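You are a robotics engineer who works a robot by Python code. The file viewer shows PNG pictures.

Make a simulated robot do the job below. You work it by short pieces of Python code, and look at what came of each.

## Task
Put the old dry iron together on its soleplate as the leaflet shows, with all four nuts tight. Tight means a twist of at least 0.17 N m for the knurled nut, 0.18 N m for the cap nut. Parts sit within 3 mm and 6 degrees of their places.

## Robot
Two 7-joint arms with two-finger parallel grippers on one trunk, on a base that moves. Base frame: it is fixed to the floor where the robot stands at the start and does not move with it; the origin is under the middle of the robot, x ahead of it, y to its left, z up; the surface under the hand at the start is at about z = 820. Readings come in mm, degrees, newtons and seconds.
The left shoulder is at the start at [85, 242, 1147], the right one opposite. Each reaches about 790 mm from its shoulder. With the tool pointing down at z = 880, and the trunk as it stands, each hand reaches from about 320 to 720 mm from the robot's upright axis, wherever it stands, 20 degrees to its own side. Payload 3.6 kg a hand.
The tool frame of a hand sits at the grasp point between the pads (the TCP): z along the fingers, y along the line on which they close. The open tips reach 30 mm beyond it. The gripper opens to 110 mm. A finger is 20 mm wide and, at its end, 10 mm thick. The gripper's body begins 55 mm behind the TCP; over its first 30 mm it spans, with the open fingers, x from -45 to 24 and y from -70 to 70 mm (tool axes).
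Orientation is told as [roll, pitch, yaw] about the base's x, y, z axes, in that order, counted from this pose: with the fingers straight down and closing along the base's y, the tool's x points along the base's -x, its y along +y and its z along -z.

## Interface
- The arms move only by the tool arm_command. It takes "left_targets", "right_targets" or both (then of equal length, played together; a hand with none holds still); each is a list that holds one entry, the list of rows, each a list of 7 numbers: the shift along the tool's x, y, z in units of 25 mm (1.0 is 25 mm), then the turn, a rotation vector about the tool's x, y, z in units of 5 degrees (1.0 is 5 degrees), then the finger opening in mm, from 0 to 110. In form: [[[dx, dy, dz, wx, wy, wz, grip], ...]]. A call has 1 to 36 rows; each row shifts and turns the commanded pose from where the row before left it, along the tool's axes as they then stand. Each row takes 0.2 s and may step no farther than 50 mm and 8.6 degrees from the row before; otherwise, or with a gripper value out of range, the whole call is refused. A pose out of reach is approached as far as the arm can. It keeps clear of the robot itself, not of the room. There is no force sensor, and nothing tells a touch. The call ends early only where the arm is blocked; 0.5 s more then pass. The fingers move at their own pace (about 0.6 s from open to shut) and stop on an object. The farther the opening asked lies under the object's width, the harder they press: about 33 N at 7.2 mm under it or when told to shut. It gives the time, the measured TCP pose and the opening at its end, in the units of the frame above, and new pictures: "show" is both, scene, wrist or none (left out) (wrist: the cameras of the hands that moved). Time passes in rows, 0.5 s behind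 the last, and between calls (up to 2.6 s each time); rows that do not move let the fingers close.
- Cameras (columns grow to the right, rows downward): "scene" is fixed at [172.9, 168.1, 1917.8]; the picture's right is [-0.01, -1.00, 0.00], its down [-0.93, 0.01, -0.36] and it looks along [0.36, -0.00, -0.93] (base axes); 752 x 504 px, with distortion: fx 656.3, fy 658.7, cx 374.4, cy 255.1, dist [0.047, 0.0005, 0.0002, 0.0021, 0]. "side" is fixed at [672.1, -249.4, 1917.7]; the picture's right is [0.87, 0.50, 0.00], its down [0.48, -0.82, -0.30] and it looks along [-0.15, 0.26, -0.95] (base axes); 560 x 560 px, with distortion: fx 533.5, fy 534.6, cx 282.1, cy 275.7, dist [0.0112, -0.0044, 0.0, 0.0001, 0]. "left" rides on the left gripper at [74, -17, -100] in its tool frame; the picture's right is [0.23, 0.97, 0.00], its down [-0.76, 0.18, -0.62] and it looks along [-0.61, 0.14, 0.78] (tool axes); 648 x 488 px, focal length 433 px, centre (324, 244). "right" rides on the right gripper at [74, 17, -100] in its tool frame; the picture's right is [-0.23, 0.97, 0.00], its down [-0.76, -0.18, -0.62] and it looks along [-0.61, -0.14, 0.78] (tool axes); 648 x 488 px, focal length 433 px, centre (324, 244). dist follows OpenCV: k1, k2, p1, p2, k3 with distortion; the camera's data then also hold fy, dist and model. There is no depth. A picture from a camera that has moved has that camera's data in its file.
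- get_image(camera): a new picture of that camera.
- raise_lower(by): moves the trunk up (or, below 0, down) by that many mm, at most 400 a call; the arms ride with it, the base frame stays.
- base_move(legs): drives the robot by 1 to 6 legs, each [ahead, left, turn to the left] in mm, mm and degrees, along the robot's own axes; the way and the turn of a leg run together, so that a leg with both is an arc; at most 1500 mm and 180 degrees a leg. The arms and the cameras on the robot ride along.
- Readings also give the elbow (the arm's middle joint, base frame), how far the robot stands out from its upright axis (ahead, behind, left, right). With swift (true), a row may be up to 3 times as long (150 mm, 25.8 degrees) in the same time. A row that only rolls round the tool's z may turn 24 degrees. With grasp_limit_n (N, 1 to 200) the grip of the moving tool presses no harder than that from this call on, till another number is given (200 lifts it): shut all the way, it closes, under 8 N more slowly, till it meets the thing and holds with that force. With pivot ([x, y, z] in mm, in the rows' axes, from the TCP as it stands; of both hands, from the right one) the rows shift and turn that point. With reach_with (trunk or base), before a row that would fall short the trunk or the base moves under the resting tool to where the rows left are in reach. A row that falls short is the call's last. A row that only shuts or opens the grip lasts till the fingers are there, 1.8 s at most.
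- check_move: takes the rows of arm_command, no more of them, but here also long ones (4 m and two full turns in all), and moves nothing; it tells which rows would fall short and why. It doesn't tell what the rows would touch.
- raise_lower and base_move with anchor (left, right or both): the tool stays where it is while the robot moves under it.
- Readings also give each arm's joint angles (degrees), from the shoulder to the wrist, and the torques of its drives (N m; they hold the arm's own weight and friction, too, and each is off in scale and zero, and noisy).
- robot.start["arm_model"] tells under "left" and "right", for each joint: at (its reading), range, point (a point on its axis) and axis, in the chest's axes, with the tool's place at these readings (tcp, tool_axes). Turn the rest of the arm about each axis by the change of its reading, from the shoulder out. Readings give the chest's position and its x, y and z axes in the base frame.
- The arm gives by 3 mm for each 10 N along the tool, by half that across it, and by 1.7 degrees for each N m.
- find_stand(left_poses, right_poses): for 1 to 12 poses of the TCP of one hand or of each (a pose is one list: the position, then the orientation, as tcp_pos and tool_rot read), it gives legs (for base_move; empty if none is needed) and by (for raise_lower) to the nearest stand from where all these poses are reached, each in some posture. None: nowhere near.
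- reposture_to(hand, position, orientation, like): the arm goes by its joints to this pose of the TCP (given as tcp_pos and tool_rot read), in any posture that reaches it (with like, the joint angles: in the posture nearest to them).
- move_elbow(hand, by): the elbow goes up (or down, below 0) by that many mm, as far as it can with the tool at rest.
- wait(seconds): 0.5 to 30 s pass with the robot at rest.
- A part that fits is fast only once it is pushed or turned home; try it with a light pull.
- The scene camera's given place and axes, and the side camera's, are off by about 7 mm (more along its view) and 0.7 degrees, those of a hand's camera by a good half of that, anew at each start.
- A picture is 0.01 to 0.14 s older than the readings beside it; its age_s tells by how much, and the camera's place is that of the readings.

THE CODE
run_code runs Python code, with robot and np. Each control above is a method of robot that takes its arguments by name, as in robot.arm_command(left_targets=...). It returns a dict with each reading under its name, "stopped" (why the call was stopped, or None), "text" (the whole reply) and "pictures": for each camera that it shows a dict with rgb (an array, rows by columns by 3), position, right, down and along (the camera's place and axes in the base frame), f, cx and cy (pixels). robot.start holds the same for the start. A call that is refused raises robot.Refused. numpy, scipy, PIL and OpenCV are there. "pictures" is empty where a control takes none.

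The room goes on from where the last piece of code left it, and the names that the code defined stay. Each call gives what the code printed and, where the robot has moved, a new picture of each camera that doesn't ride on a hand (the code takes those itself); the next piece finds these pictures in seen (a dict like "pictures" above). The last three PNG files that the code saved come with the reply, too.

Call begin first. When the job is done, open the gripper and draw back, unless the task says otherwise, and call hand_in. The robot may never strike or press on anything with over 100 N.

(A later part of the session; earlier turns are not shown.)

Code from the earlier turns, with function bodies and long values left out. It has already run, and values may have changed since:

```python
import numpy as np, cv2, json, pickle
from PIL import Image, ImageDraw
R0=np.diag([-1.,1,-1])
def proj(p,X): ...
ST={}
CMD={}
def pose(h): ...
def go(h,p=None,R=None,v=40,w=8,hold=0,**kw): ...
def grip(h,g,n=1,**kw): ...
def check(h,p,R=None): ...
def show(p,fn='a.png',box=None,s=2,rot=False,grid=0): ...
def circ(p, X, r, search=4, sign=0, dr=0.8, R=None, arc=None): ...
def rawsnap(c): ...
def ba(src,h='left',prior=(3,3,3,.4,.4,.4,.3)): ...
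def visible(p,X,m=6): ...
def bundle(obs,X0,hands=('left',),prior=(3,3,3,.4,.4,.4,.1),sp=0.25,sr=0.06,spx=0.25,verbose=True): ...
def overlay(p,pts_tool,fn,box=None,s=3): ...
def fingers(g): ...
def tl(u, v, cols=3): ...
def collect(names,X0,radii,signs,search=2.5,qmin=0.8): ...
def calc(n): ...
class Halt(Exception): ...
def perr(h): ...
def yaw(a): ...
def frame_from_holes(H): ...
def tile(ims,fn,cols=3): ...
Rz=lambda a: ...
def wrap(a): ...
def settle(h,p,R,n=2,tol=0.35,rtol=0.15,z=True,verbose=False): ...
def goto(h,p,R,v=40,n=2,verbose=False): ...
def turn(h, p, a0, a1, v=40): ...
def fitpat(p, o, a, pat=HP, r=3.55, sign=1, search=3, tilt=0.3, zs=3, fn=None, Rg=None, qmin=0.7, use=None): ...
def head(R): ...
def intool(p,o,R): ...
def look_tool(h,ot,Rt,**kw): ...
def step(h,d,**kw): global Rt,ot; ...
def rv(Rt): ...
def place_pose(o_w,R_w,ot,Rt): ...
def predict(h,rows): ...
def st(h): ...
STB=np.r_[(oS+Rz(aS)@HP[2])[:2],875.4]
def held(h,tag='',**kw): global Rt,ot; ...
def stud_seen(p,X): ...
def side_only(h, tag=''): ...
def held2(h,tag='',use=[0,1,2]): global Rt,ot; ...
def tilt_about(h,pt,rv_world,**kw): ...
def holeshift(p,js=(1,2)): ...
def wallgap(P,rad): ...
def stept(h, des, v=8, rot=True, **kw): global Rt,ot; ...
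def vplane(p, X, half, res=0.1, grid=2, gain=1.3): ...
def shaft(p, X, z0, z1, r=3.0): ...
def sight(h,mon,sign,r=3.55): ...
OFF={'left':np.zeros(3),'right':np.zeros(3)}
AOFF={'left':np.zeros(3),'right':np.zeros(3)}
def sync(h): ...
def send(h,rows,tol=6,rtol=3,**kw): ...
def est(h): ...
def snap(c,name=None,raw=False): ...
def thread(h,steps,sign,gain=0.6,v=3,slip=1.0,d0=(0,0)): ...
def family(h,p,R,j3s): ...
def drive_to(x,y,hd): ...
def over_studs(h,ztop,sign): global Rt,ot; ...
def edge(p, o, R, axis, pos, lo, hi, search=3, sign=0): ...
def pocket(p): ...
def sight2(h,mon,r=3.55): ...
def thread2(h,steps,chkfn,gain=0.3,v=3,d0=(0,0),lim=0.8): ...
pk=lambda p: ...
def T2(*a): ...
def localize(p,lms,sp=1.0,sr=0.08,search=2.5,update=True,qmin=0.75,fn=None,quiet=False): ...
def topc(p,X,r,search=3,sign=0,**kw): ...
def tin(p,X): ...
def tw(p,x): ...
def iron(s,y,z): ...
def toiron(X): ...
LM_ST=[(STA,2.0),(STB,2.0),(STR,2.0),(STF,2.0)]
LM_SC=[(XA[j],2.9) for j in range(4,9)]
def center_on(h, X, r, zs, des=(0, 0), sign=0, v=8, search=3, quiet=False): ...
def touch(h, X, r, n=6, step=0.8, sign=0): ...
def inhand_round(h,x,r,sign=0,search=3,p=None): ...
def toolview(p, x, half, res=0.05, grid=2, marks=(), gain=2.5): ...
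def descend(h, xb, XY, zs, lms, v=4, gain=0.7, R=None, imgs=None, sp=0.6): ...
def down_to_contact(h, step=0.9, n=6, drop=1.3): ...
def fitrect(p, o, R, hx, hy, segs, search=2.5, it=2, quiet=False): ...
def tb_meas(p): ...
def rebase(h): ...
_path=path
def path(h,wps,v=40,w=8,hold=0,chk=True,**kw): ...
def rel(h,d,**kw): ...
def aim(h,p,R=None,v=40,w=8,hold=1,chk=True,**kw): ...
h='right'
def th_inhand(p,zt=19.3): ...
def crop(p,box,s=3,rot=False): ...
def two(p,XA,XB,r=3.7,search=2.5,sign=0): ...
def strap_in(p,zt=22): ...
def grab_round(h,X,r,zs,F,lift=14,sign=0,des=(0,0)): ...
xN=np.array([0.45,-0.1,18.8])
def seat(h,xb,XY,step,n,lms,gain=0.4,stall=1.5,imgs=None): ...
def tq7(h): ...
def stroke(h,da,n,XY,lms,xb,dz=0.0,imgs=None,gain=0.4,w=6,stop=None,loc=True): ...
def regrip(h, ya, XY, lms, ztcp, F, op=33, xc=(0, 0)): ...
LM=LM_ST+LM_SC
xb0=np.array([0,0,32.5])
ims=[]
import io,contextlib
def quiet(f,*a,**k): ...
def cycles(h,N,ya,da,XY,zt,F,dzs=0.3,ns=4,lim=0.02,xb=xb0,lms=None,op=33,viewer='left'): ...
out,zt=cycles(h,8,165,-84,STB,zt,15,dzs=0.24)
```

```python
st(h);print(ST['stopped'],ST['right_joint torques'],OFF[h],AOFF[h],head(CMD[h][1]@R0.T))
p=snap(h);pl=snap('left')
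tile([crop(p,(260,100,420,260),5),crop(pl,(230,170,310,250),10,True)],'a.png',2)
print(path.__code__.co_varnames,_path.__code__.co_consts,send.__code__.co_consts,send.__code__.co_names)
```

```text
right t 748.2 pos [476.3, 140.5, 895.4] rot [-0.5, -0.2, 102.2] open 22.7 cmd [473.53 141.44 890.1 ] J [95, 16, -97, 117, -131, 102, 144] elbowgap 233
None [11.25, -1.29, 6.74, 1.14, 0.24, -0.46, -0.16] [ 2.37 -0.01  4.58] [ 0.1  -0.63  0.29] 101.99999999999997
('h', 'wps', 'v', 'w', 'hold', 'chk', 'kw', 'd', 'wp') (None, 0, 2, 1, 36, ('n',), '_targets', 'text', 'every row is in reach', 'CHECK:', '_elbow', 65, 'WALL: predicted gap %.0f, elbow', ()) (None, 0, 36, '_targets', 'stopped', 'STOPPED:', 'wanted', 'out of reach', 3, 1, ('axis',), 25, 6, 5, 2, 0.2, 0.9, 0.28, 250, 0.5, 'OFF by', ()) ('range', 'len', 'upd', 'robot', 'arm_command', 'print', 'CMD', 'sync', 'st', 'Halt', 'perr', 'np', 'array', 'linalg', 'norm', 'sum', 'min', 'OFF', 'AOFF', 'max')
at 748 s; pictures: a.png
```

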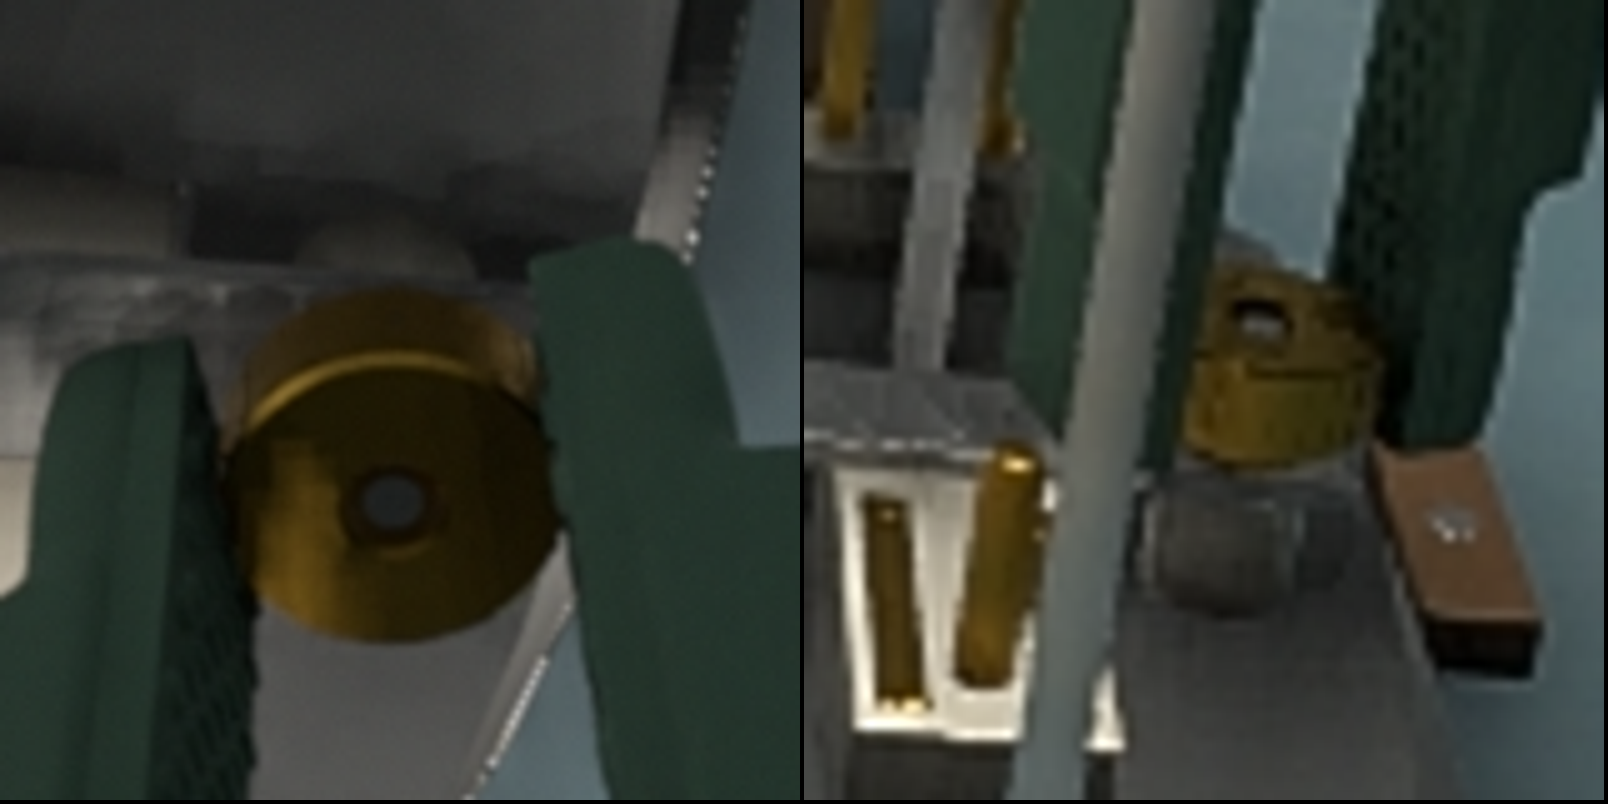

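```python
def regrip(h,ya,XY,lms,ztcp,F,op=33,xc=(0,0),zc=24):
    grip(h,op,1,tol=10)
    rebase(h)
    go(h,CMD[h][0],yaw(ya),w=8,hold=0,chk=False)
    for k in range(3):
        p,m=localize(snap(h),lms,sp=1.0,quiet=True,search=2.5)
        cur=tw(p,np.r_[xc,zc]);d=np.r_[np.array(XY[:2])-cur[:2],ztcp-p['tcp'][0][2]]
        if np.abs(d[:2]).max()<0.35 and abs(d[2])<0.6: break
        go(h,CMD[h][0]+0.7*d,v=3,hold=0,chk=False)
    grip(h,0,1,grasp_limit_n=F)
    p,m=localize(snap(h),lms,sp=1.0,quiet=True,search=2.5)
    print('regrip tcp',p['tcp'][0],'off',tw(p,np.r_[xc,zc])[:2]-XY[:2],'open',ST[h+'_opening'],'tq7',tq7(h))
    return p
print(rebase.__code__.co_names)
out,zt=cycles(h,3,165,-84,STB,894.6,15,dzs=0.2,ns=7,lim=-0.04)
tile([crop(o[1],(280,120,400,240),4) for o in out[-4:]]+[crop(o[2],(240,190,288,238),10,True) for o in out[-4:]],'a.png',min(4,len(out)));st(h)
```

```text
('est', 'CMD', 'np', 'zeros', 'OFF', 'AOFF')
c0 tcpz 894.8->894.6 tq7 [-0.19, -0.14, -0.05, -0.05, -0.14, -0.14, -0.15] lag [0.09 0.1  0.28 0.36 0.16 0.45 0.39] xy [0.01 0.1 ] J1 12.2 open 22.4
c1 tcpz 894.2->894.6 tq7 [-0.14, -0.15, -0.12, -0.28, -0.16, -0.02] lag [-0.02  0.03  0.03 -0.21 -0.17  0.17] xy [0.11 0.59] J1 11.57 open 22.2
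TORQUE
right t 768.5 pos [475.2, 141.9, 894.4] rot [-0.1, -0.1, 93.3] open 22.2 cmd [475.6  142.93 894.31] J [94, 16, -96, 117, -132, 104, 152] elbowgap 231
at 768 s; pictures: scene, side, a.png
```

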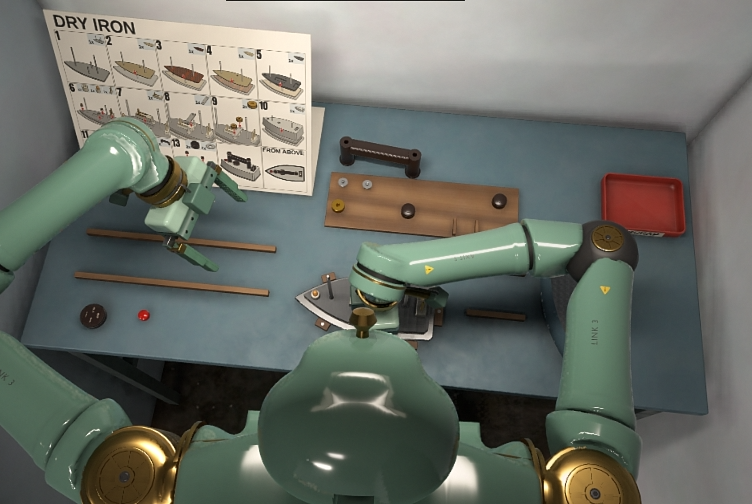

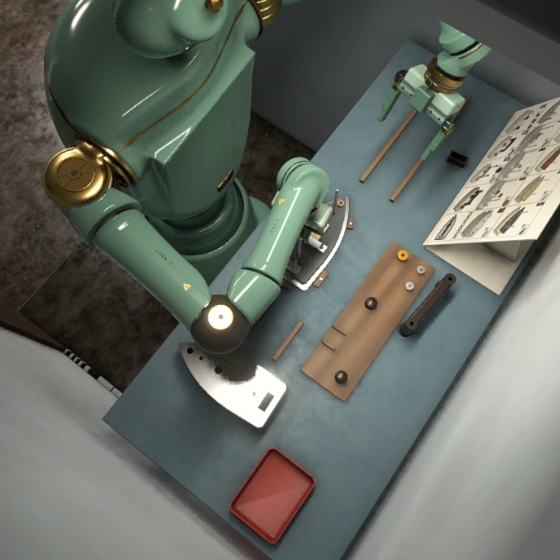

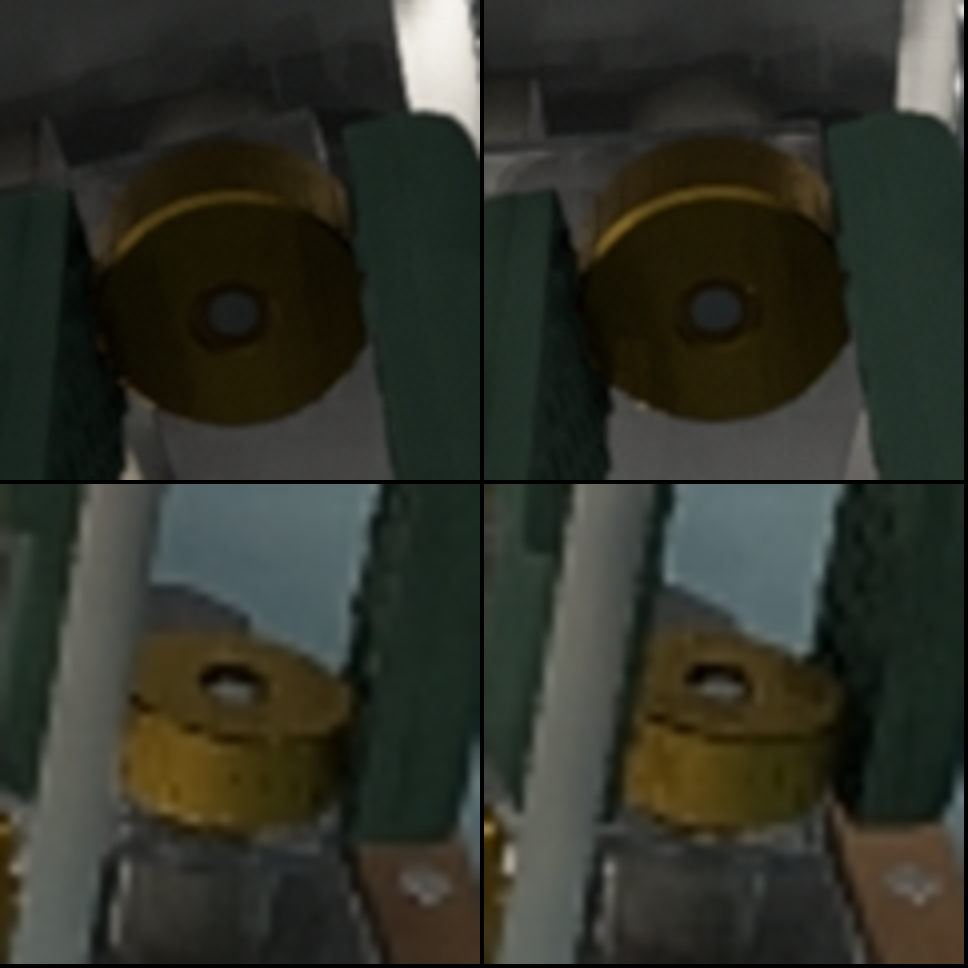

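```python
def tqavg(h,n=6):
    v=[]
    for k in range(n):
        go(h,CMD[h][0],CMD[h][1],hold=0,chk=False);v.append(tq7(h))
    return round(float(np.mean(v)),3),v
print(tqavg(h))
for k in range(3):
    go(h,CMD[h][0],Rz(-4)@CMD[h][1],w=4,hold=0,chk=False);print(head(CMD[h][1]@R0.T),tq7(h),tqavg(h,5))
st(h)
```

```text
(-0.152, [-0.11, -0.1, -0.19, -0.16, -0.15, -0.2])
88.99999999999999 -0.09 (-0.142, [-0.19, -0.13, -0.07, -0.15, -0.17])
84.99999999999999 -0.01 (-0.182, [-0.1, -0.17, -0.22, -0.17, -0.25])
80.99999999999999 -0.12 (-0.17, [-0.06, -0.22, -0.11, -0.32, -0.14])
right t 776.2 pos [475.3, 141.8, 894.4] rot [0.0, 0.1, 80.9] open 22.2 cmd [475.6  142.93 894.31] J [92, 16, -94, 117, -134, 106, 163] elbowgap 232
at 776 s; pictures: scene, side
```

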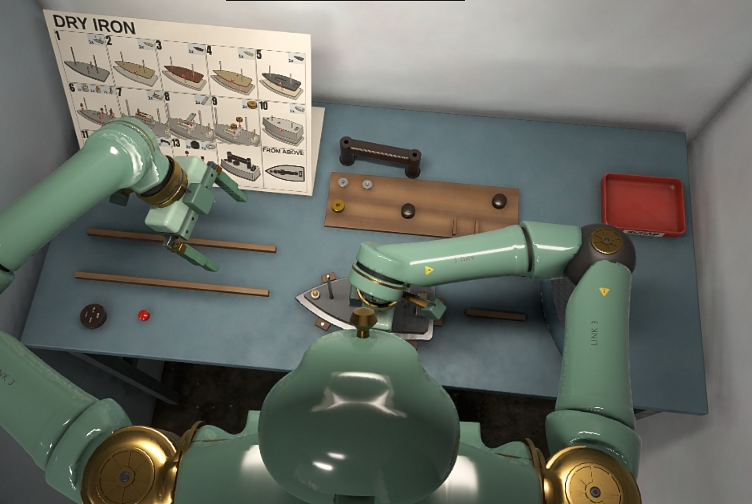

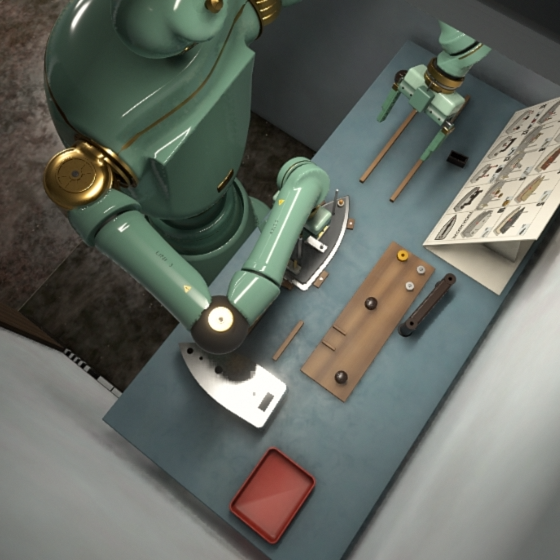

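```python
def unwrap(p,c,r,z0,z1,a0=-80,a1=80,da=0.5,dz=0.25):
    # side of an upright cylinder at tool position c, as seen by the hand camera; angle 0 faces tool +x
    A=np.radians(np.arange(a0,a1,da));Z=np.arange(z0,z1,dz)
    P=np.stack(np.broadcast_arrays(c[0]+r*np.cos(A)[None],c[1]+r*np.sin(A)[None],Z[:,None]),-1).reshape(-1,3)
    t,M=p['tcp'];uv=np.array(proj(p,P@M.T+t),np.float32).reshape(len(Z),len(A),2)
    return cv2.remap(p['rgb'].astype(np.float32).sum(2),uv[...,0],uv[...,1],cv2.INTER_CUBIC)
from scipy.ndimage import gaussian_filter1d
def knurl(p,c=(0,0),r=11.9,z0=20.5,z1=27):
    u=unwrap(p,c,r,z0,z1).mean(0);u=np.log(u+10);return u-gaussian_filter1d(u,16)
p=regrip(h,165,STB,LM,894.3,15)
ims=[p];rows=[knurl(p)]
for k in range(10):
    go(h,CMD[h][0],Rz(-3)@CMD[h][1],w=4,hold=0,chk=False);p=snap(h);ims.append(p);rows.append(knurl(p))
    print('%.0f'%head(CMD[h][1]@R0.T),tq7(h),ST[h+'_opening'],end=' | ')
K=np.array(rows);Image.fromarray(np.clip(128+K*900,0,255).astype(np.uint8)).resize((1280,30*len(rows)),Image.NEAREST).save('b.png')
tile([crop(q,(280,130,400,210),4) for q in ims],'a.png',4)
```

```text
regrip tcp [474.97 142.95 894.58] off [-0.77  0.19] open 22.6 tq7 -0.27
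162 -0.1 22.8 | 159 -0.07 22.9 | 156 -0.04 22.9 | 153 -0.08 22.8 | 150 -0.14 22.8 | 147 -0.11 22.5 | 144 -0.18 22.5 | 141 -0.09 22.5 | 138 -0.05 22.5 | 135 -0.09 22.5 |
at 787 s; pictures: scene, side, b.png, a.png
```

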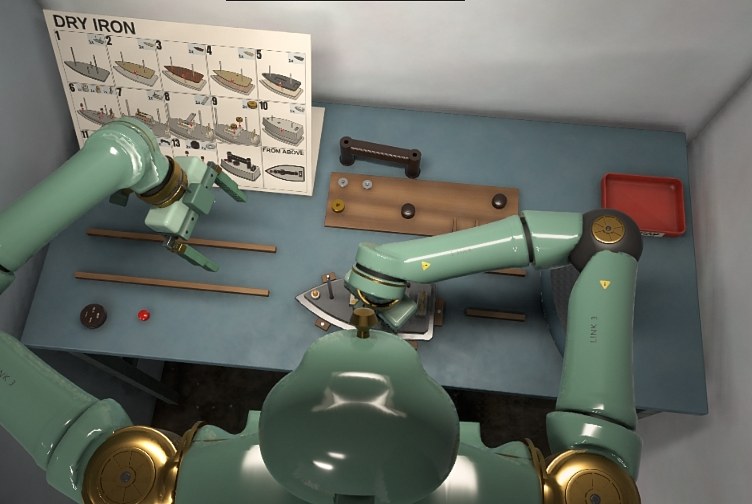

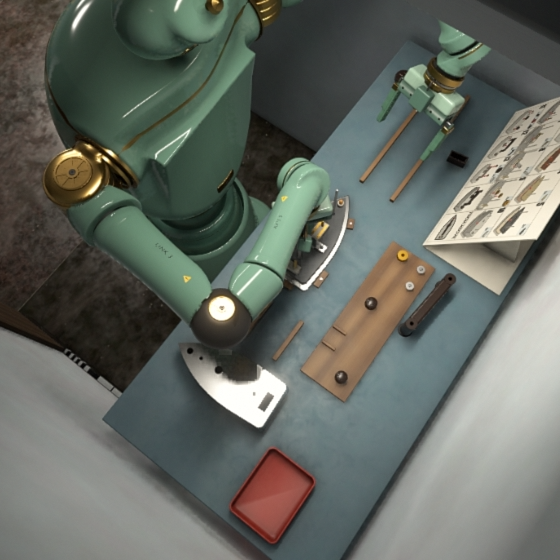

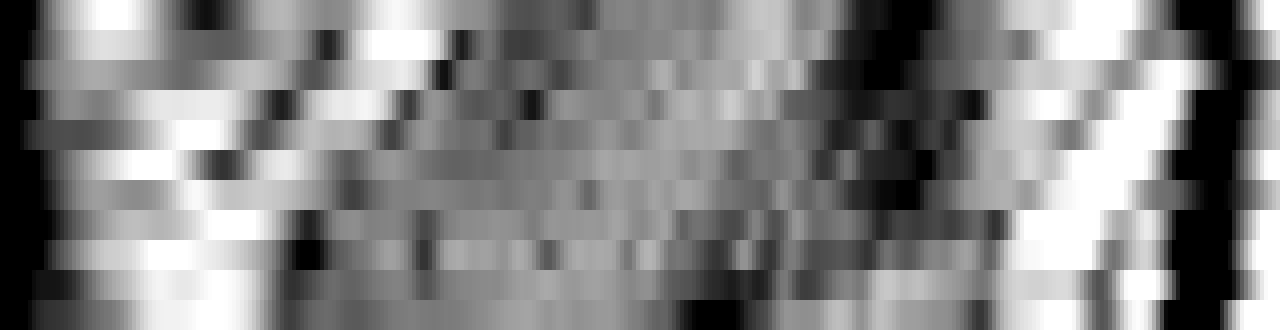

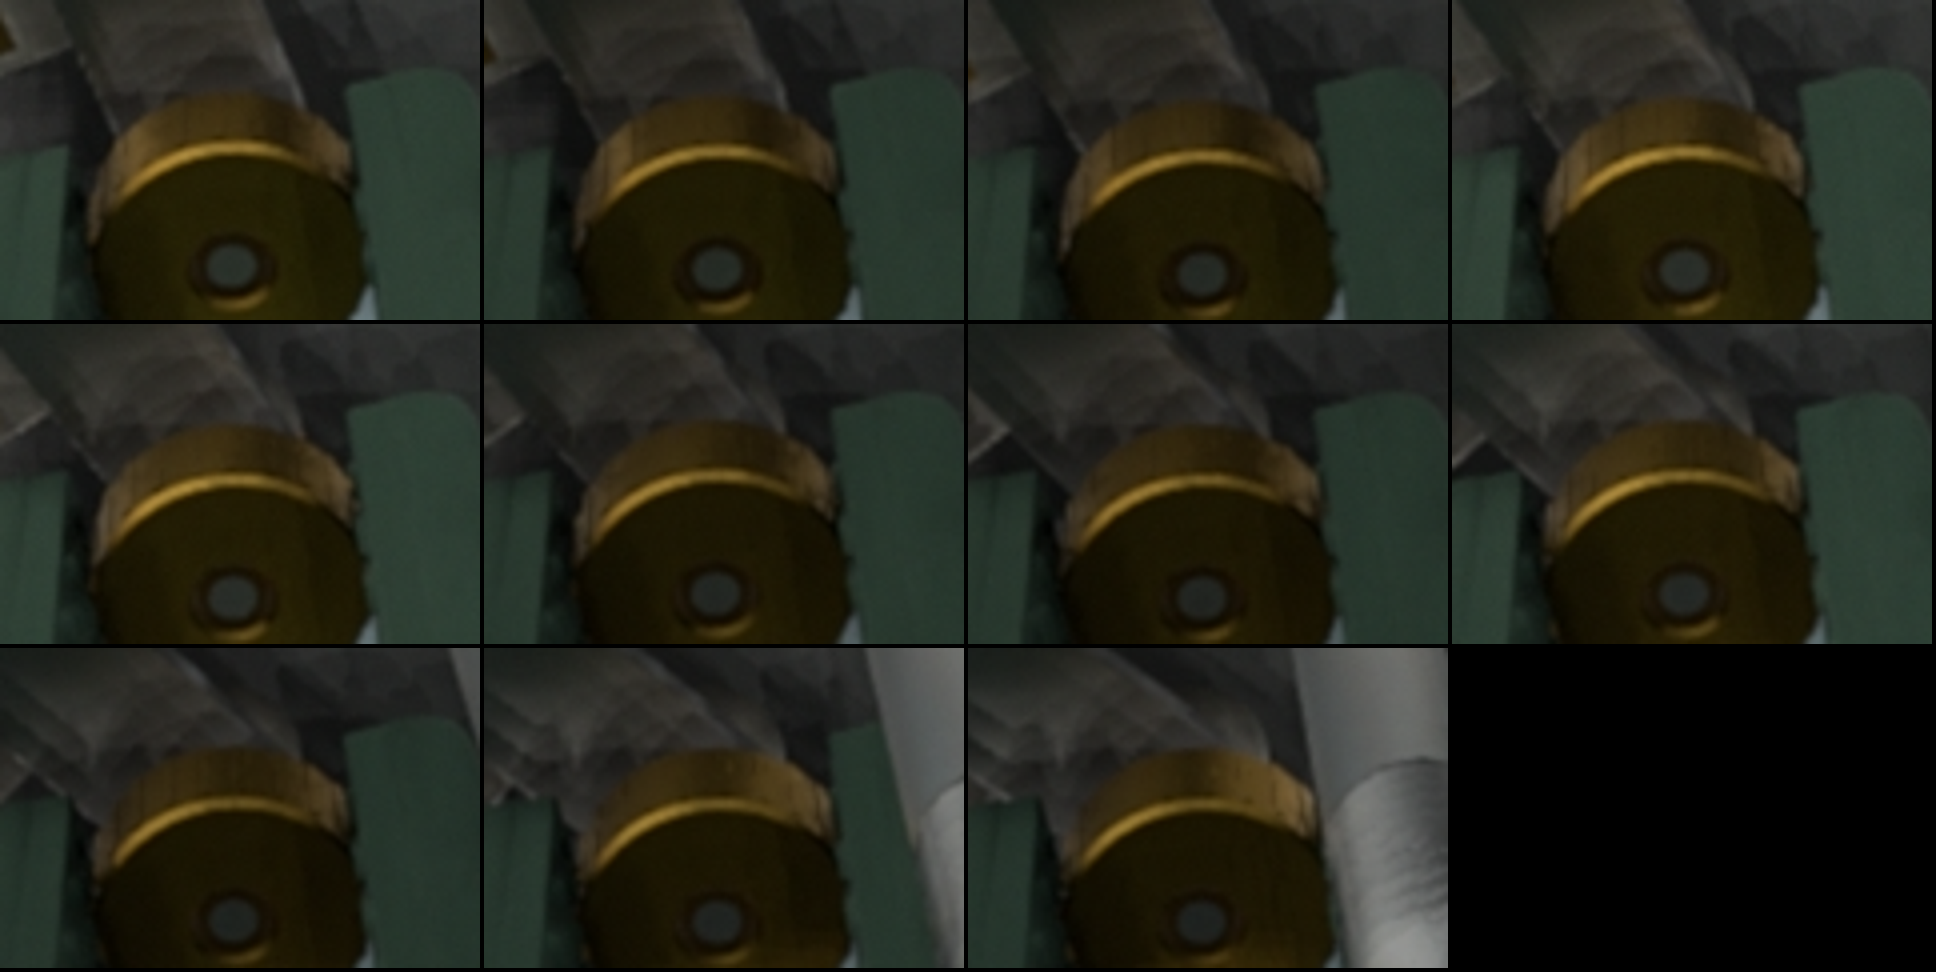

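```python
def fine(h,n,step,c=(0,0),r=11.9,z0=20.5,z1=27,lim=None,fn='b.png',w=4):
    p=snap(h);ims=[p];rows=[knurl(p,c,r,z0,z1)];T=[]
    for k in range(n):
        go(h,CMD[h][0],Rz(step)@CMD[h][1],w=w,hold=0,chk=False);p=snap(h);ims.append(p);rows.append(knurl(p,c,r,z0,z1));T.append(tq7(h))
        print('%.0f'%head(CMD[h][1]@R0.T),tq7(h),ST[h+'_opening'],end=' | ')
        if lim is not None and len(T)>1 and np.mean(T[-2:])>lim: break
    print()
    K=np.array(rows);Image.fromarray(np.clip(128+K*900,0,255).astype(np.uint8)).resize((1280,30*len(rows)),Image.NEAREST).save(fn)
    return ims,T
p=regrip(h,165,STB,LM,894.0,200)
print('baseline gripping',tqavg(h,6))
ims,T=fine(h,20,-4,lim=0.15)
st(h)
```

```text
regrip tcp [475.54 142.65 894.24] off [-0.09 -0.  ] open 21.9 tq7 -0.33
baseline gripping (-0.23, [-0.32, -0.24, -0.27, -0.18, -0.19, -0.18])
161 -0.02 21.9 | 157 -0.17 21.9 | 153 0.03 21.9 | 149 -0.02 21.9 | 145 -0.05 21.9 | 141 -0.1 21.9 | 137 0.04 21.9 | 133 -0.11 21.9 | 129 -0.05 21.9 | 125 -0.06 21.9 | 121 0.02 21.9 | 117 -0.02 21.9 | 113 0.05 21.9 | 109 -0.01 21.9 | 105 -0.03 21.9 | 101 0.0 21.9 | 97 0.06 21.9 | 93 -0.1 21.9 | 89 0.02 21.9 | 85 -0.03 21.9 | 
right t 802.5 pos [475.7, 142.9, 894.7] rot [-0.1, 0.3, 85.1] open 21.9 cmd [475.79 142.85 894.64] J [93, 16, -95, 117, -134, 106, 159] elbowgap 237
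at 802 s; pictures: scene, side, b.png
```

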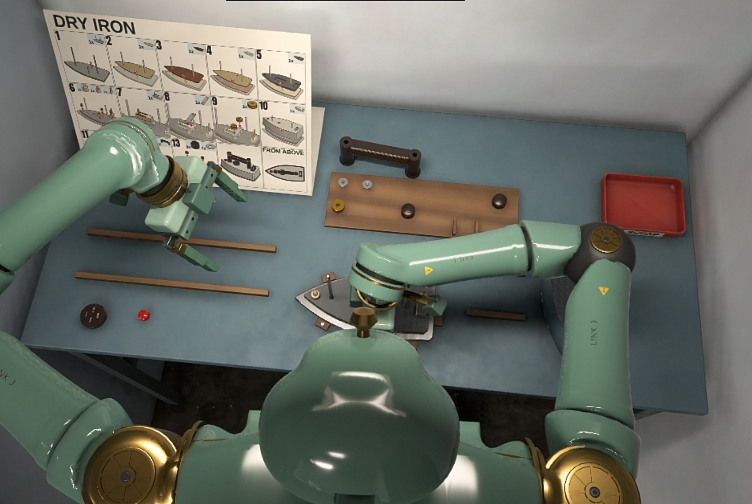

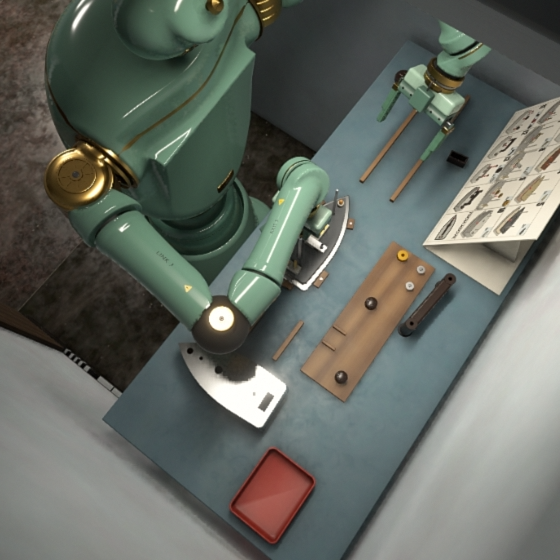

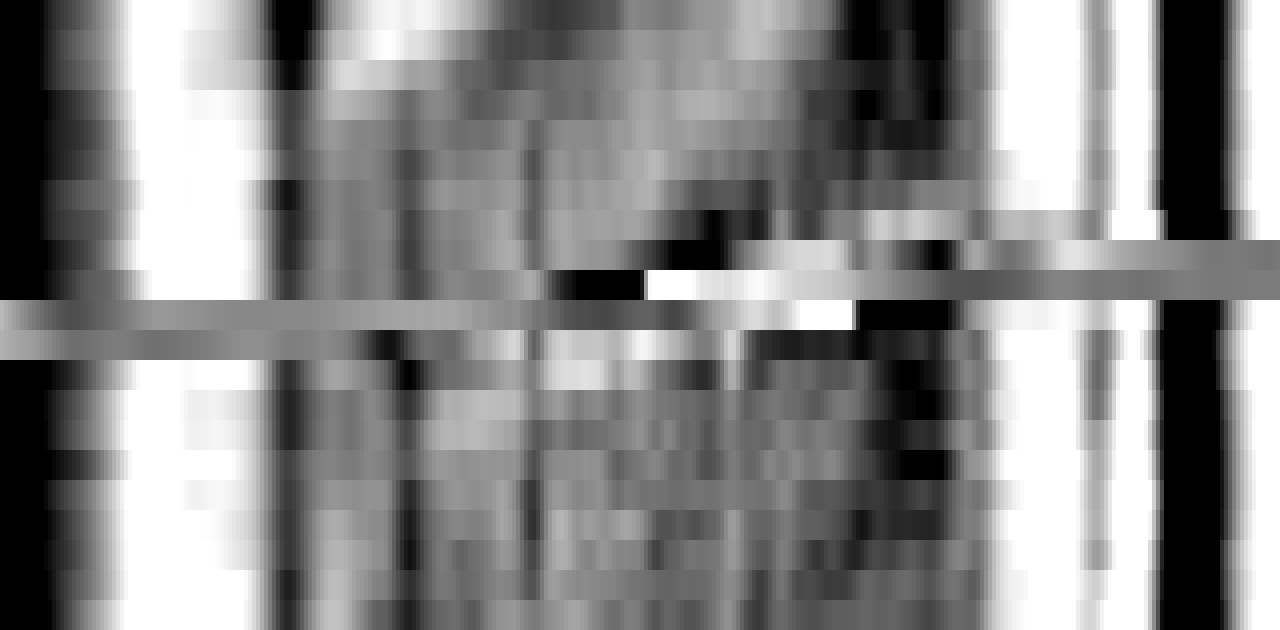

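```python
def fine(h,n,step,c=(0,0),r=11.9,z0=20.5,z1=27,lim=None,fn='b.png',w=4,na=4):
    p=snap(h);ims=[p];rows=[knurl(p,c,r,z0,z1)];T=[]
    for k in range(n):
        go(h,CMD[h][0],Rz(step)@CMD[h][1],w=w,hold=0,chk=False);p=snap(h);ims.append(p);rows.append(knurl(p,c,r,z0,z1));T.append(tq7(h))
        print('%.0f'%head(CMD[h][1]@R0.T),tq7(h),ST[h+'_opening'],end=' | ')
        if lim is not None and ((len(T)>=na and np.mean(T[-na:])>lim) or T[-1]>lim+0.2): break
    print();print('means of 5:',[round(float(np.mean(T[i:i+5])),3) for i in range(0,len(T),5)])
    K=np.array(rows);Image.fromarray(np.clip(128+K*900,0,255).astype(np.uint8)).resize((1280,30*len(rows)),Image.NEAREST).save(fn)
    return ims,T
p=regrip(h,165,STB,LM,894.0,200)
ims,T=fine(h,20,-4,lim=0.10)
st(h)
```

```text
regrip tcp [475.81 142.61 893.93] off [ 0.15 -0.02] open 22.2 tq7 -0.29
161 0.06 22.6 | 157 -0.05 22.3 | 153 -0.04 21.9 | 149 -0.07 22.0 | 145 0.06 22.0 | 141 0.18 22.3 | 137 0.11 22.6 | 133 -0.02 22.7 | 129 0.08 22.6 | 125 0.02 22.3 | 121 -0.12 22.2 | 117 0.03 22.1 | 113 0.12 22.1 | 109 0.06 22.2 | 105 0.09 22.3 | 101 0.08 22.3 | 97 -0.01 22.3 | 93 -0.11 22.2 | 89 -0.17 22.1 | 85 -0.03 21.8 | 
means of 5: [-0.008, 0.074, 0.036, -0.048]
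right t 817.6 pos [475.6, 142.3, 894.2] rot [0.3, -0.1, 85.0] open 21.8 cmd [476.03 142.91 894.53] J [93, 16, -95, 117, -132, 105, 160] elbowgap 234
at 818 s; pictures: scene, side, b.png
```

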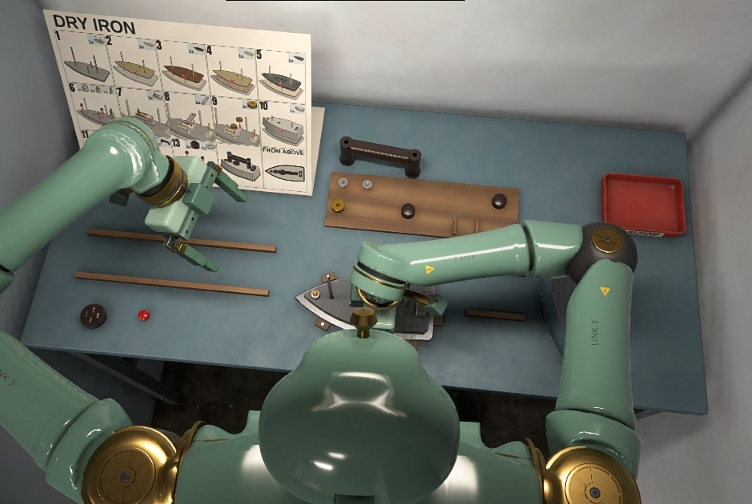

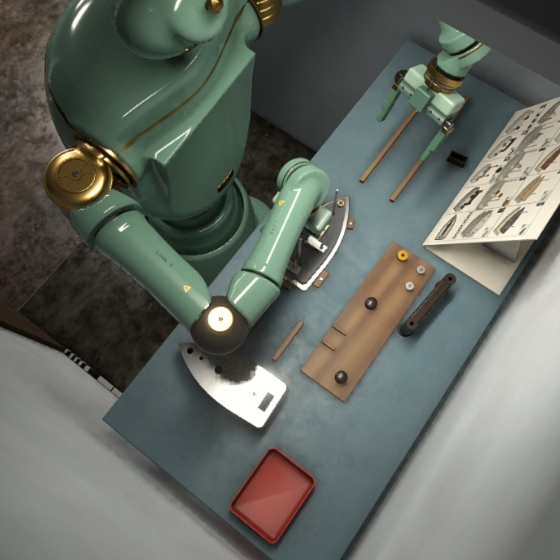

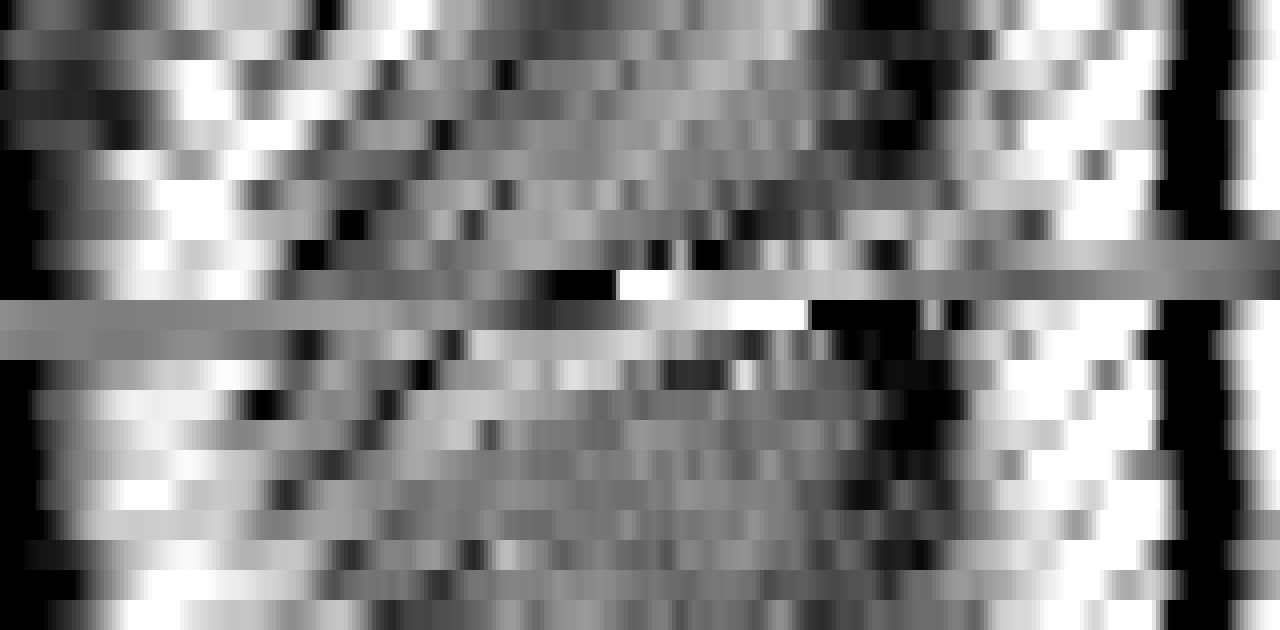

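```python
grip(h,34,1);rebase(h)
print('baseline open',tqavg(h,6))
rel(h,[0,0,40],v=12,hold=1,chk=False)
p,n=localize(snap(h,'nB'),LM)
show(p,'a.png',box=(170,30,520,300),s=4)
rel(h,[0,0,82],v=25,hold=1,chk=False)
show(snap('left'),'b.png',box=(220,80,360,260),s=5,rot=True)
print(check(h,[690,214,861],yaw(100)))
aim(h,[685,205,1015],yaw(100),v=35)
aim(h,[690,214,915],yaw(95),v=25)
p=snap(h);print(topc(p,[690.3,214.4,841.8],3.7,search=3));show(p,'c.png',s=2)
st(h);st('left')
```

```text
baseline open (-0.213, [-0.33, -0.16, -0.18, -0.23, -0.19, -0.19])
 localize n 4 d [0.04 0.04 0.24] [ 0.02 -0.04 -0.09] px 1.21
every row is in reach
(array([689.63, 213.97, 841.8 ]), np.float64(3.77), np.float64(1.0))
right t 826.5 pos [690.9, 212.3, 916.2] rot [0.0, -0.2, 95.1] open 34.0 cmd [689.45 214.66 915.42] J [99, -12, -97, 43, -117, 101, 105] elbowgap 361
left t 826.5 pos [581.1, 388.9, 1009.4] rot [0.3, -28.0, -108.0] open 110.2 cmd [ 578.62  388.52 1009.51] J [103, 64, -87, 109, 145, -96, -32] elbowgap 66
at 827 s; pictures: scene, side, a.png, b.png, c.png
```

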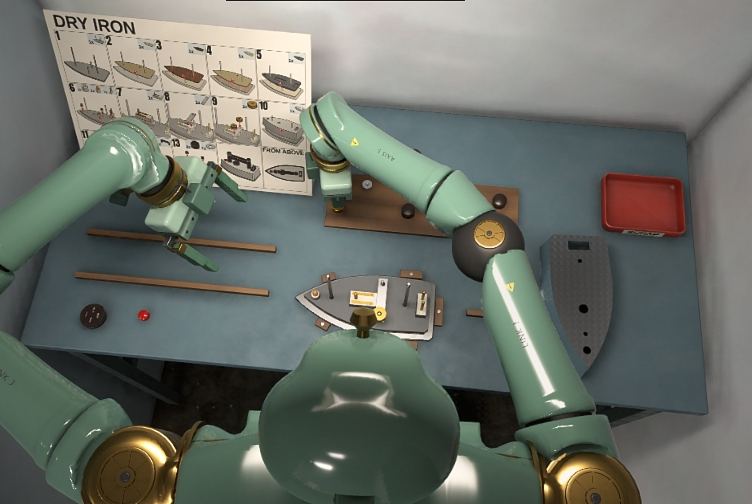

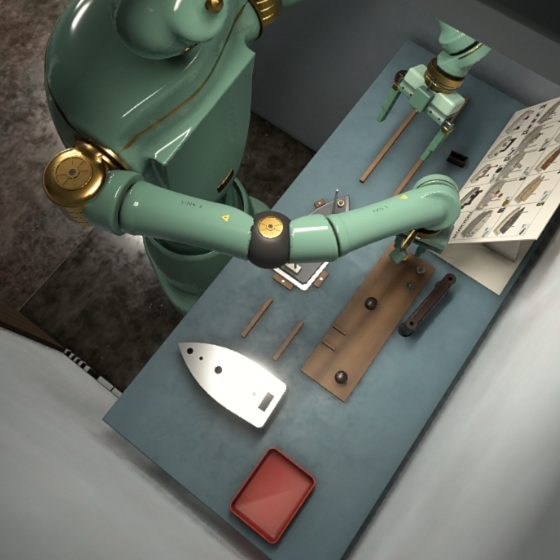

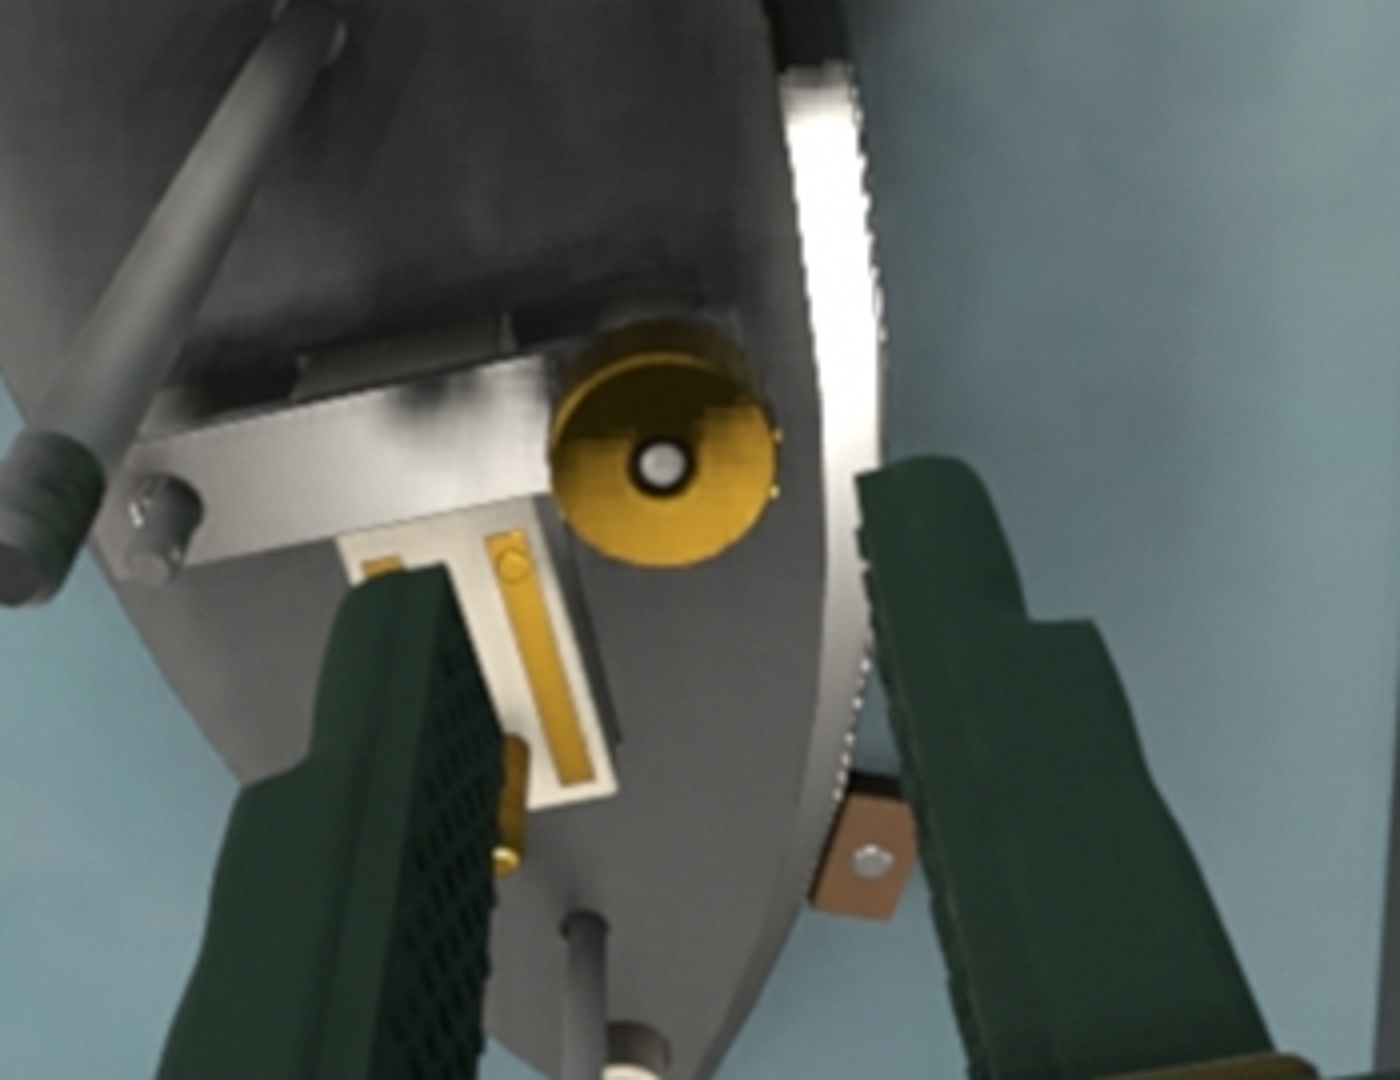

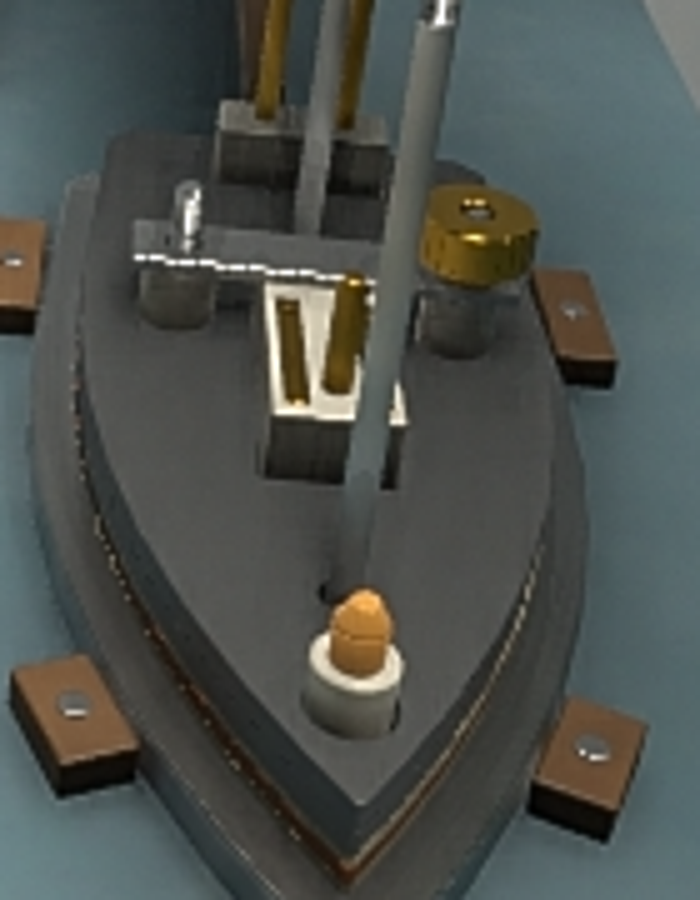

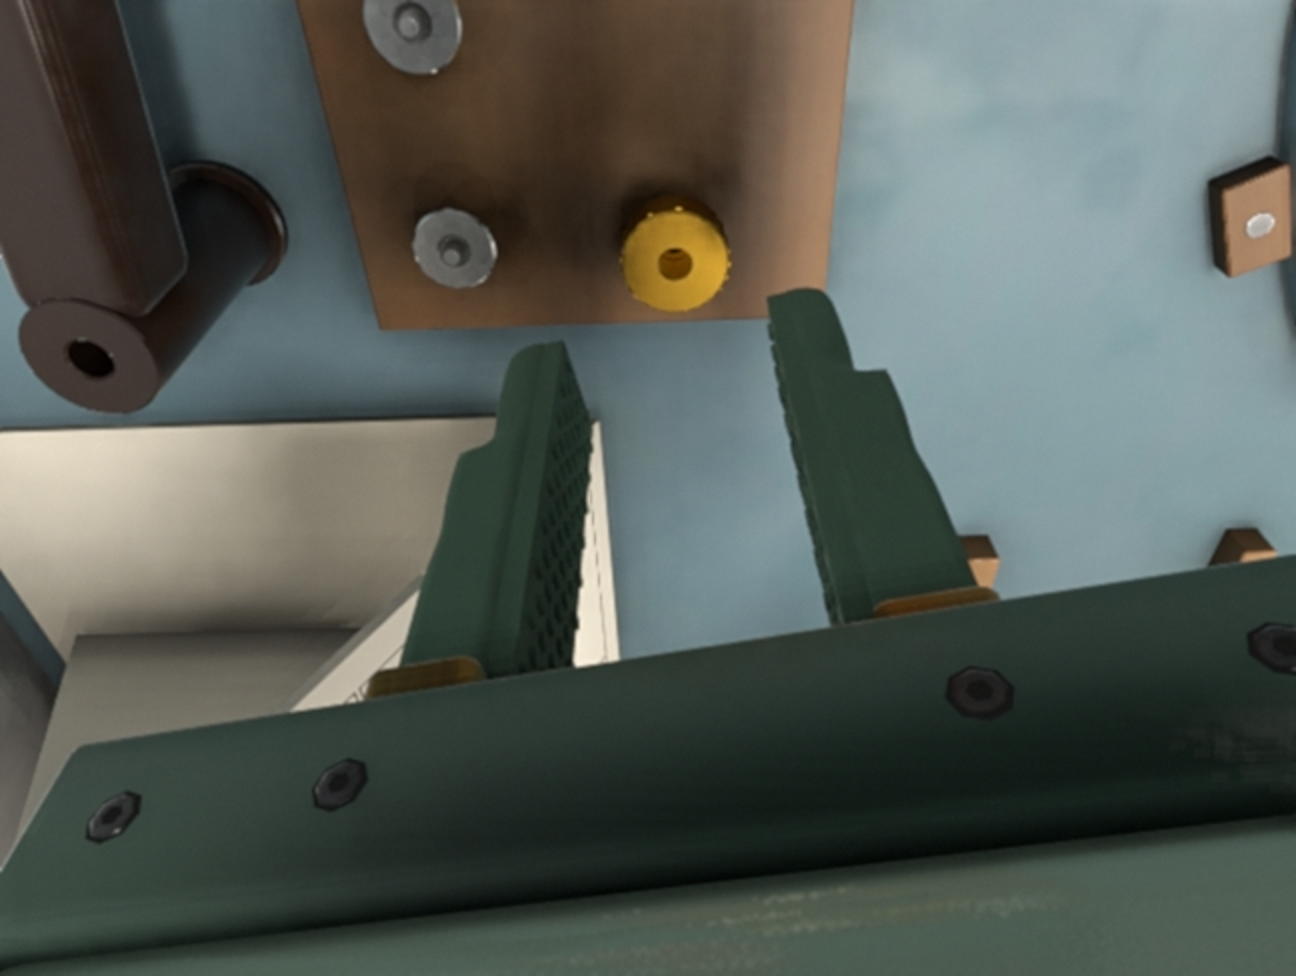

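```python
X,p0,p1=grab_round(h,[689.8,214.1,841.8],3.7,[42,28,19],15)
for q in (p0,p1):
    for zt in (18,19): print(inhand_round(h,[0,0,zt],3.7,p=q,search=2),inhand_round(h,[0,0,zt],11.5,p=q,search=2))
tile([crop(p0,(260,120,420,260),5),crop(p1,(260,120,420,260),5)],'a.png',2)
```

```text
top [689.21 213.56 841.8 ] 3.72 0.71 in tool [ 0.49  0.43 42.16]
 top [689.65 213.83 841.8 ] 3.43 0.65 in tool [-0.01 -0.46 27.93]
 top [689.65 213.79 841.8 ] 3.49 0.65 in tool [ 0.04  0.5  18.87]
right t 830.4 pos [689.5, 214.4, 861.5] rot [-0.1, -0.1, 95.3] open 23.2 cmd [688.67 215.46 860.26] J [93, -14, -99, 39, -118, 96, 106] elbowgap 366
right t 831.5 pos [688.9, 214.2, 874.6] rot [-0.1, -0.1, 95.1] open 23.1 cmd [688.67 215.46 874.26] J [94, -13, -98, 40, -118, 97, 106] elbowgap 362
(array([ 0.8 ,  0.01, 18.  ]), np.float64(3.49), np.float64(0.6)) (array([ 1.14,  0.07, 18.  ]), np.float64(11.56), np.float64(0.62))
(array([-0.12, -0.22, 19.  ]), np.float64(3.7), np.float64(0.65)) (array([ 0.51, -0.03, 19.  ]), np.float64(11.66), np.float64(0.56))
(array([ 0.57,  0.02, 18.  ]), np.float64(3.9), np.float64(0.6)) (array([ 1.13,  0.13, 18.  ]), np.float64(11.57), np.float64(0.69))
(array([ 0.47,  0.13, 19.  ]), np.float64(3.41), np.float64(0.58)) (array([ 0.49,  0.01, 19.  ]), np.float64(11.67), np.float64(0.69))
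at 832 s; pictures: scene, side, a.png
```

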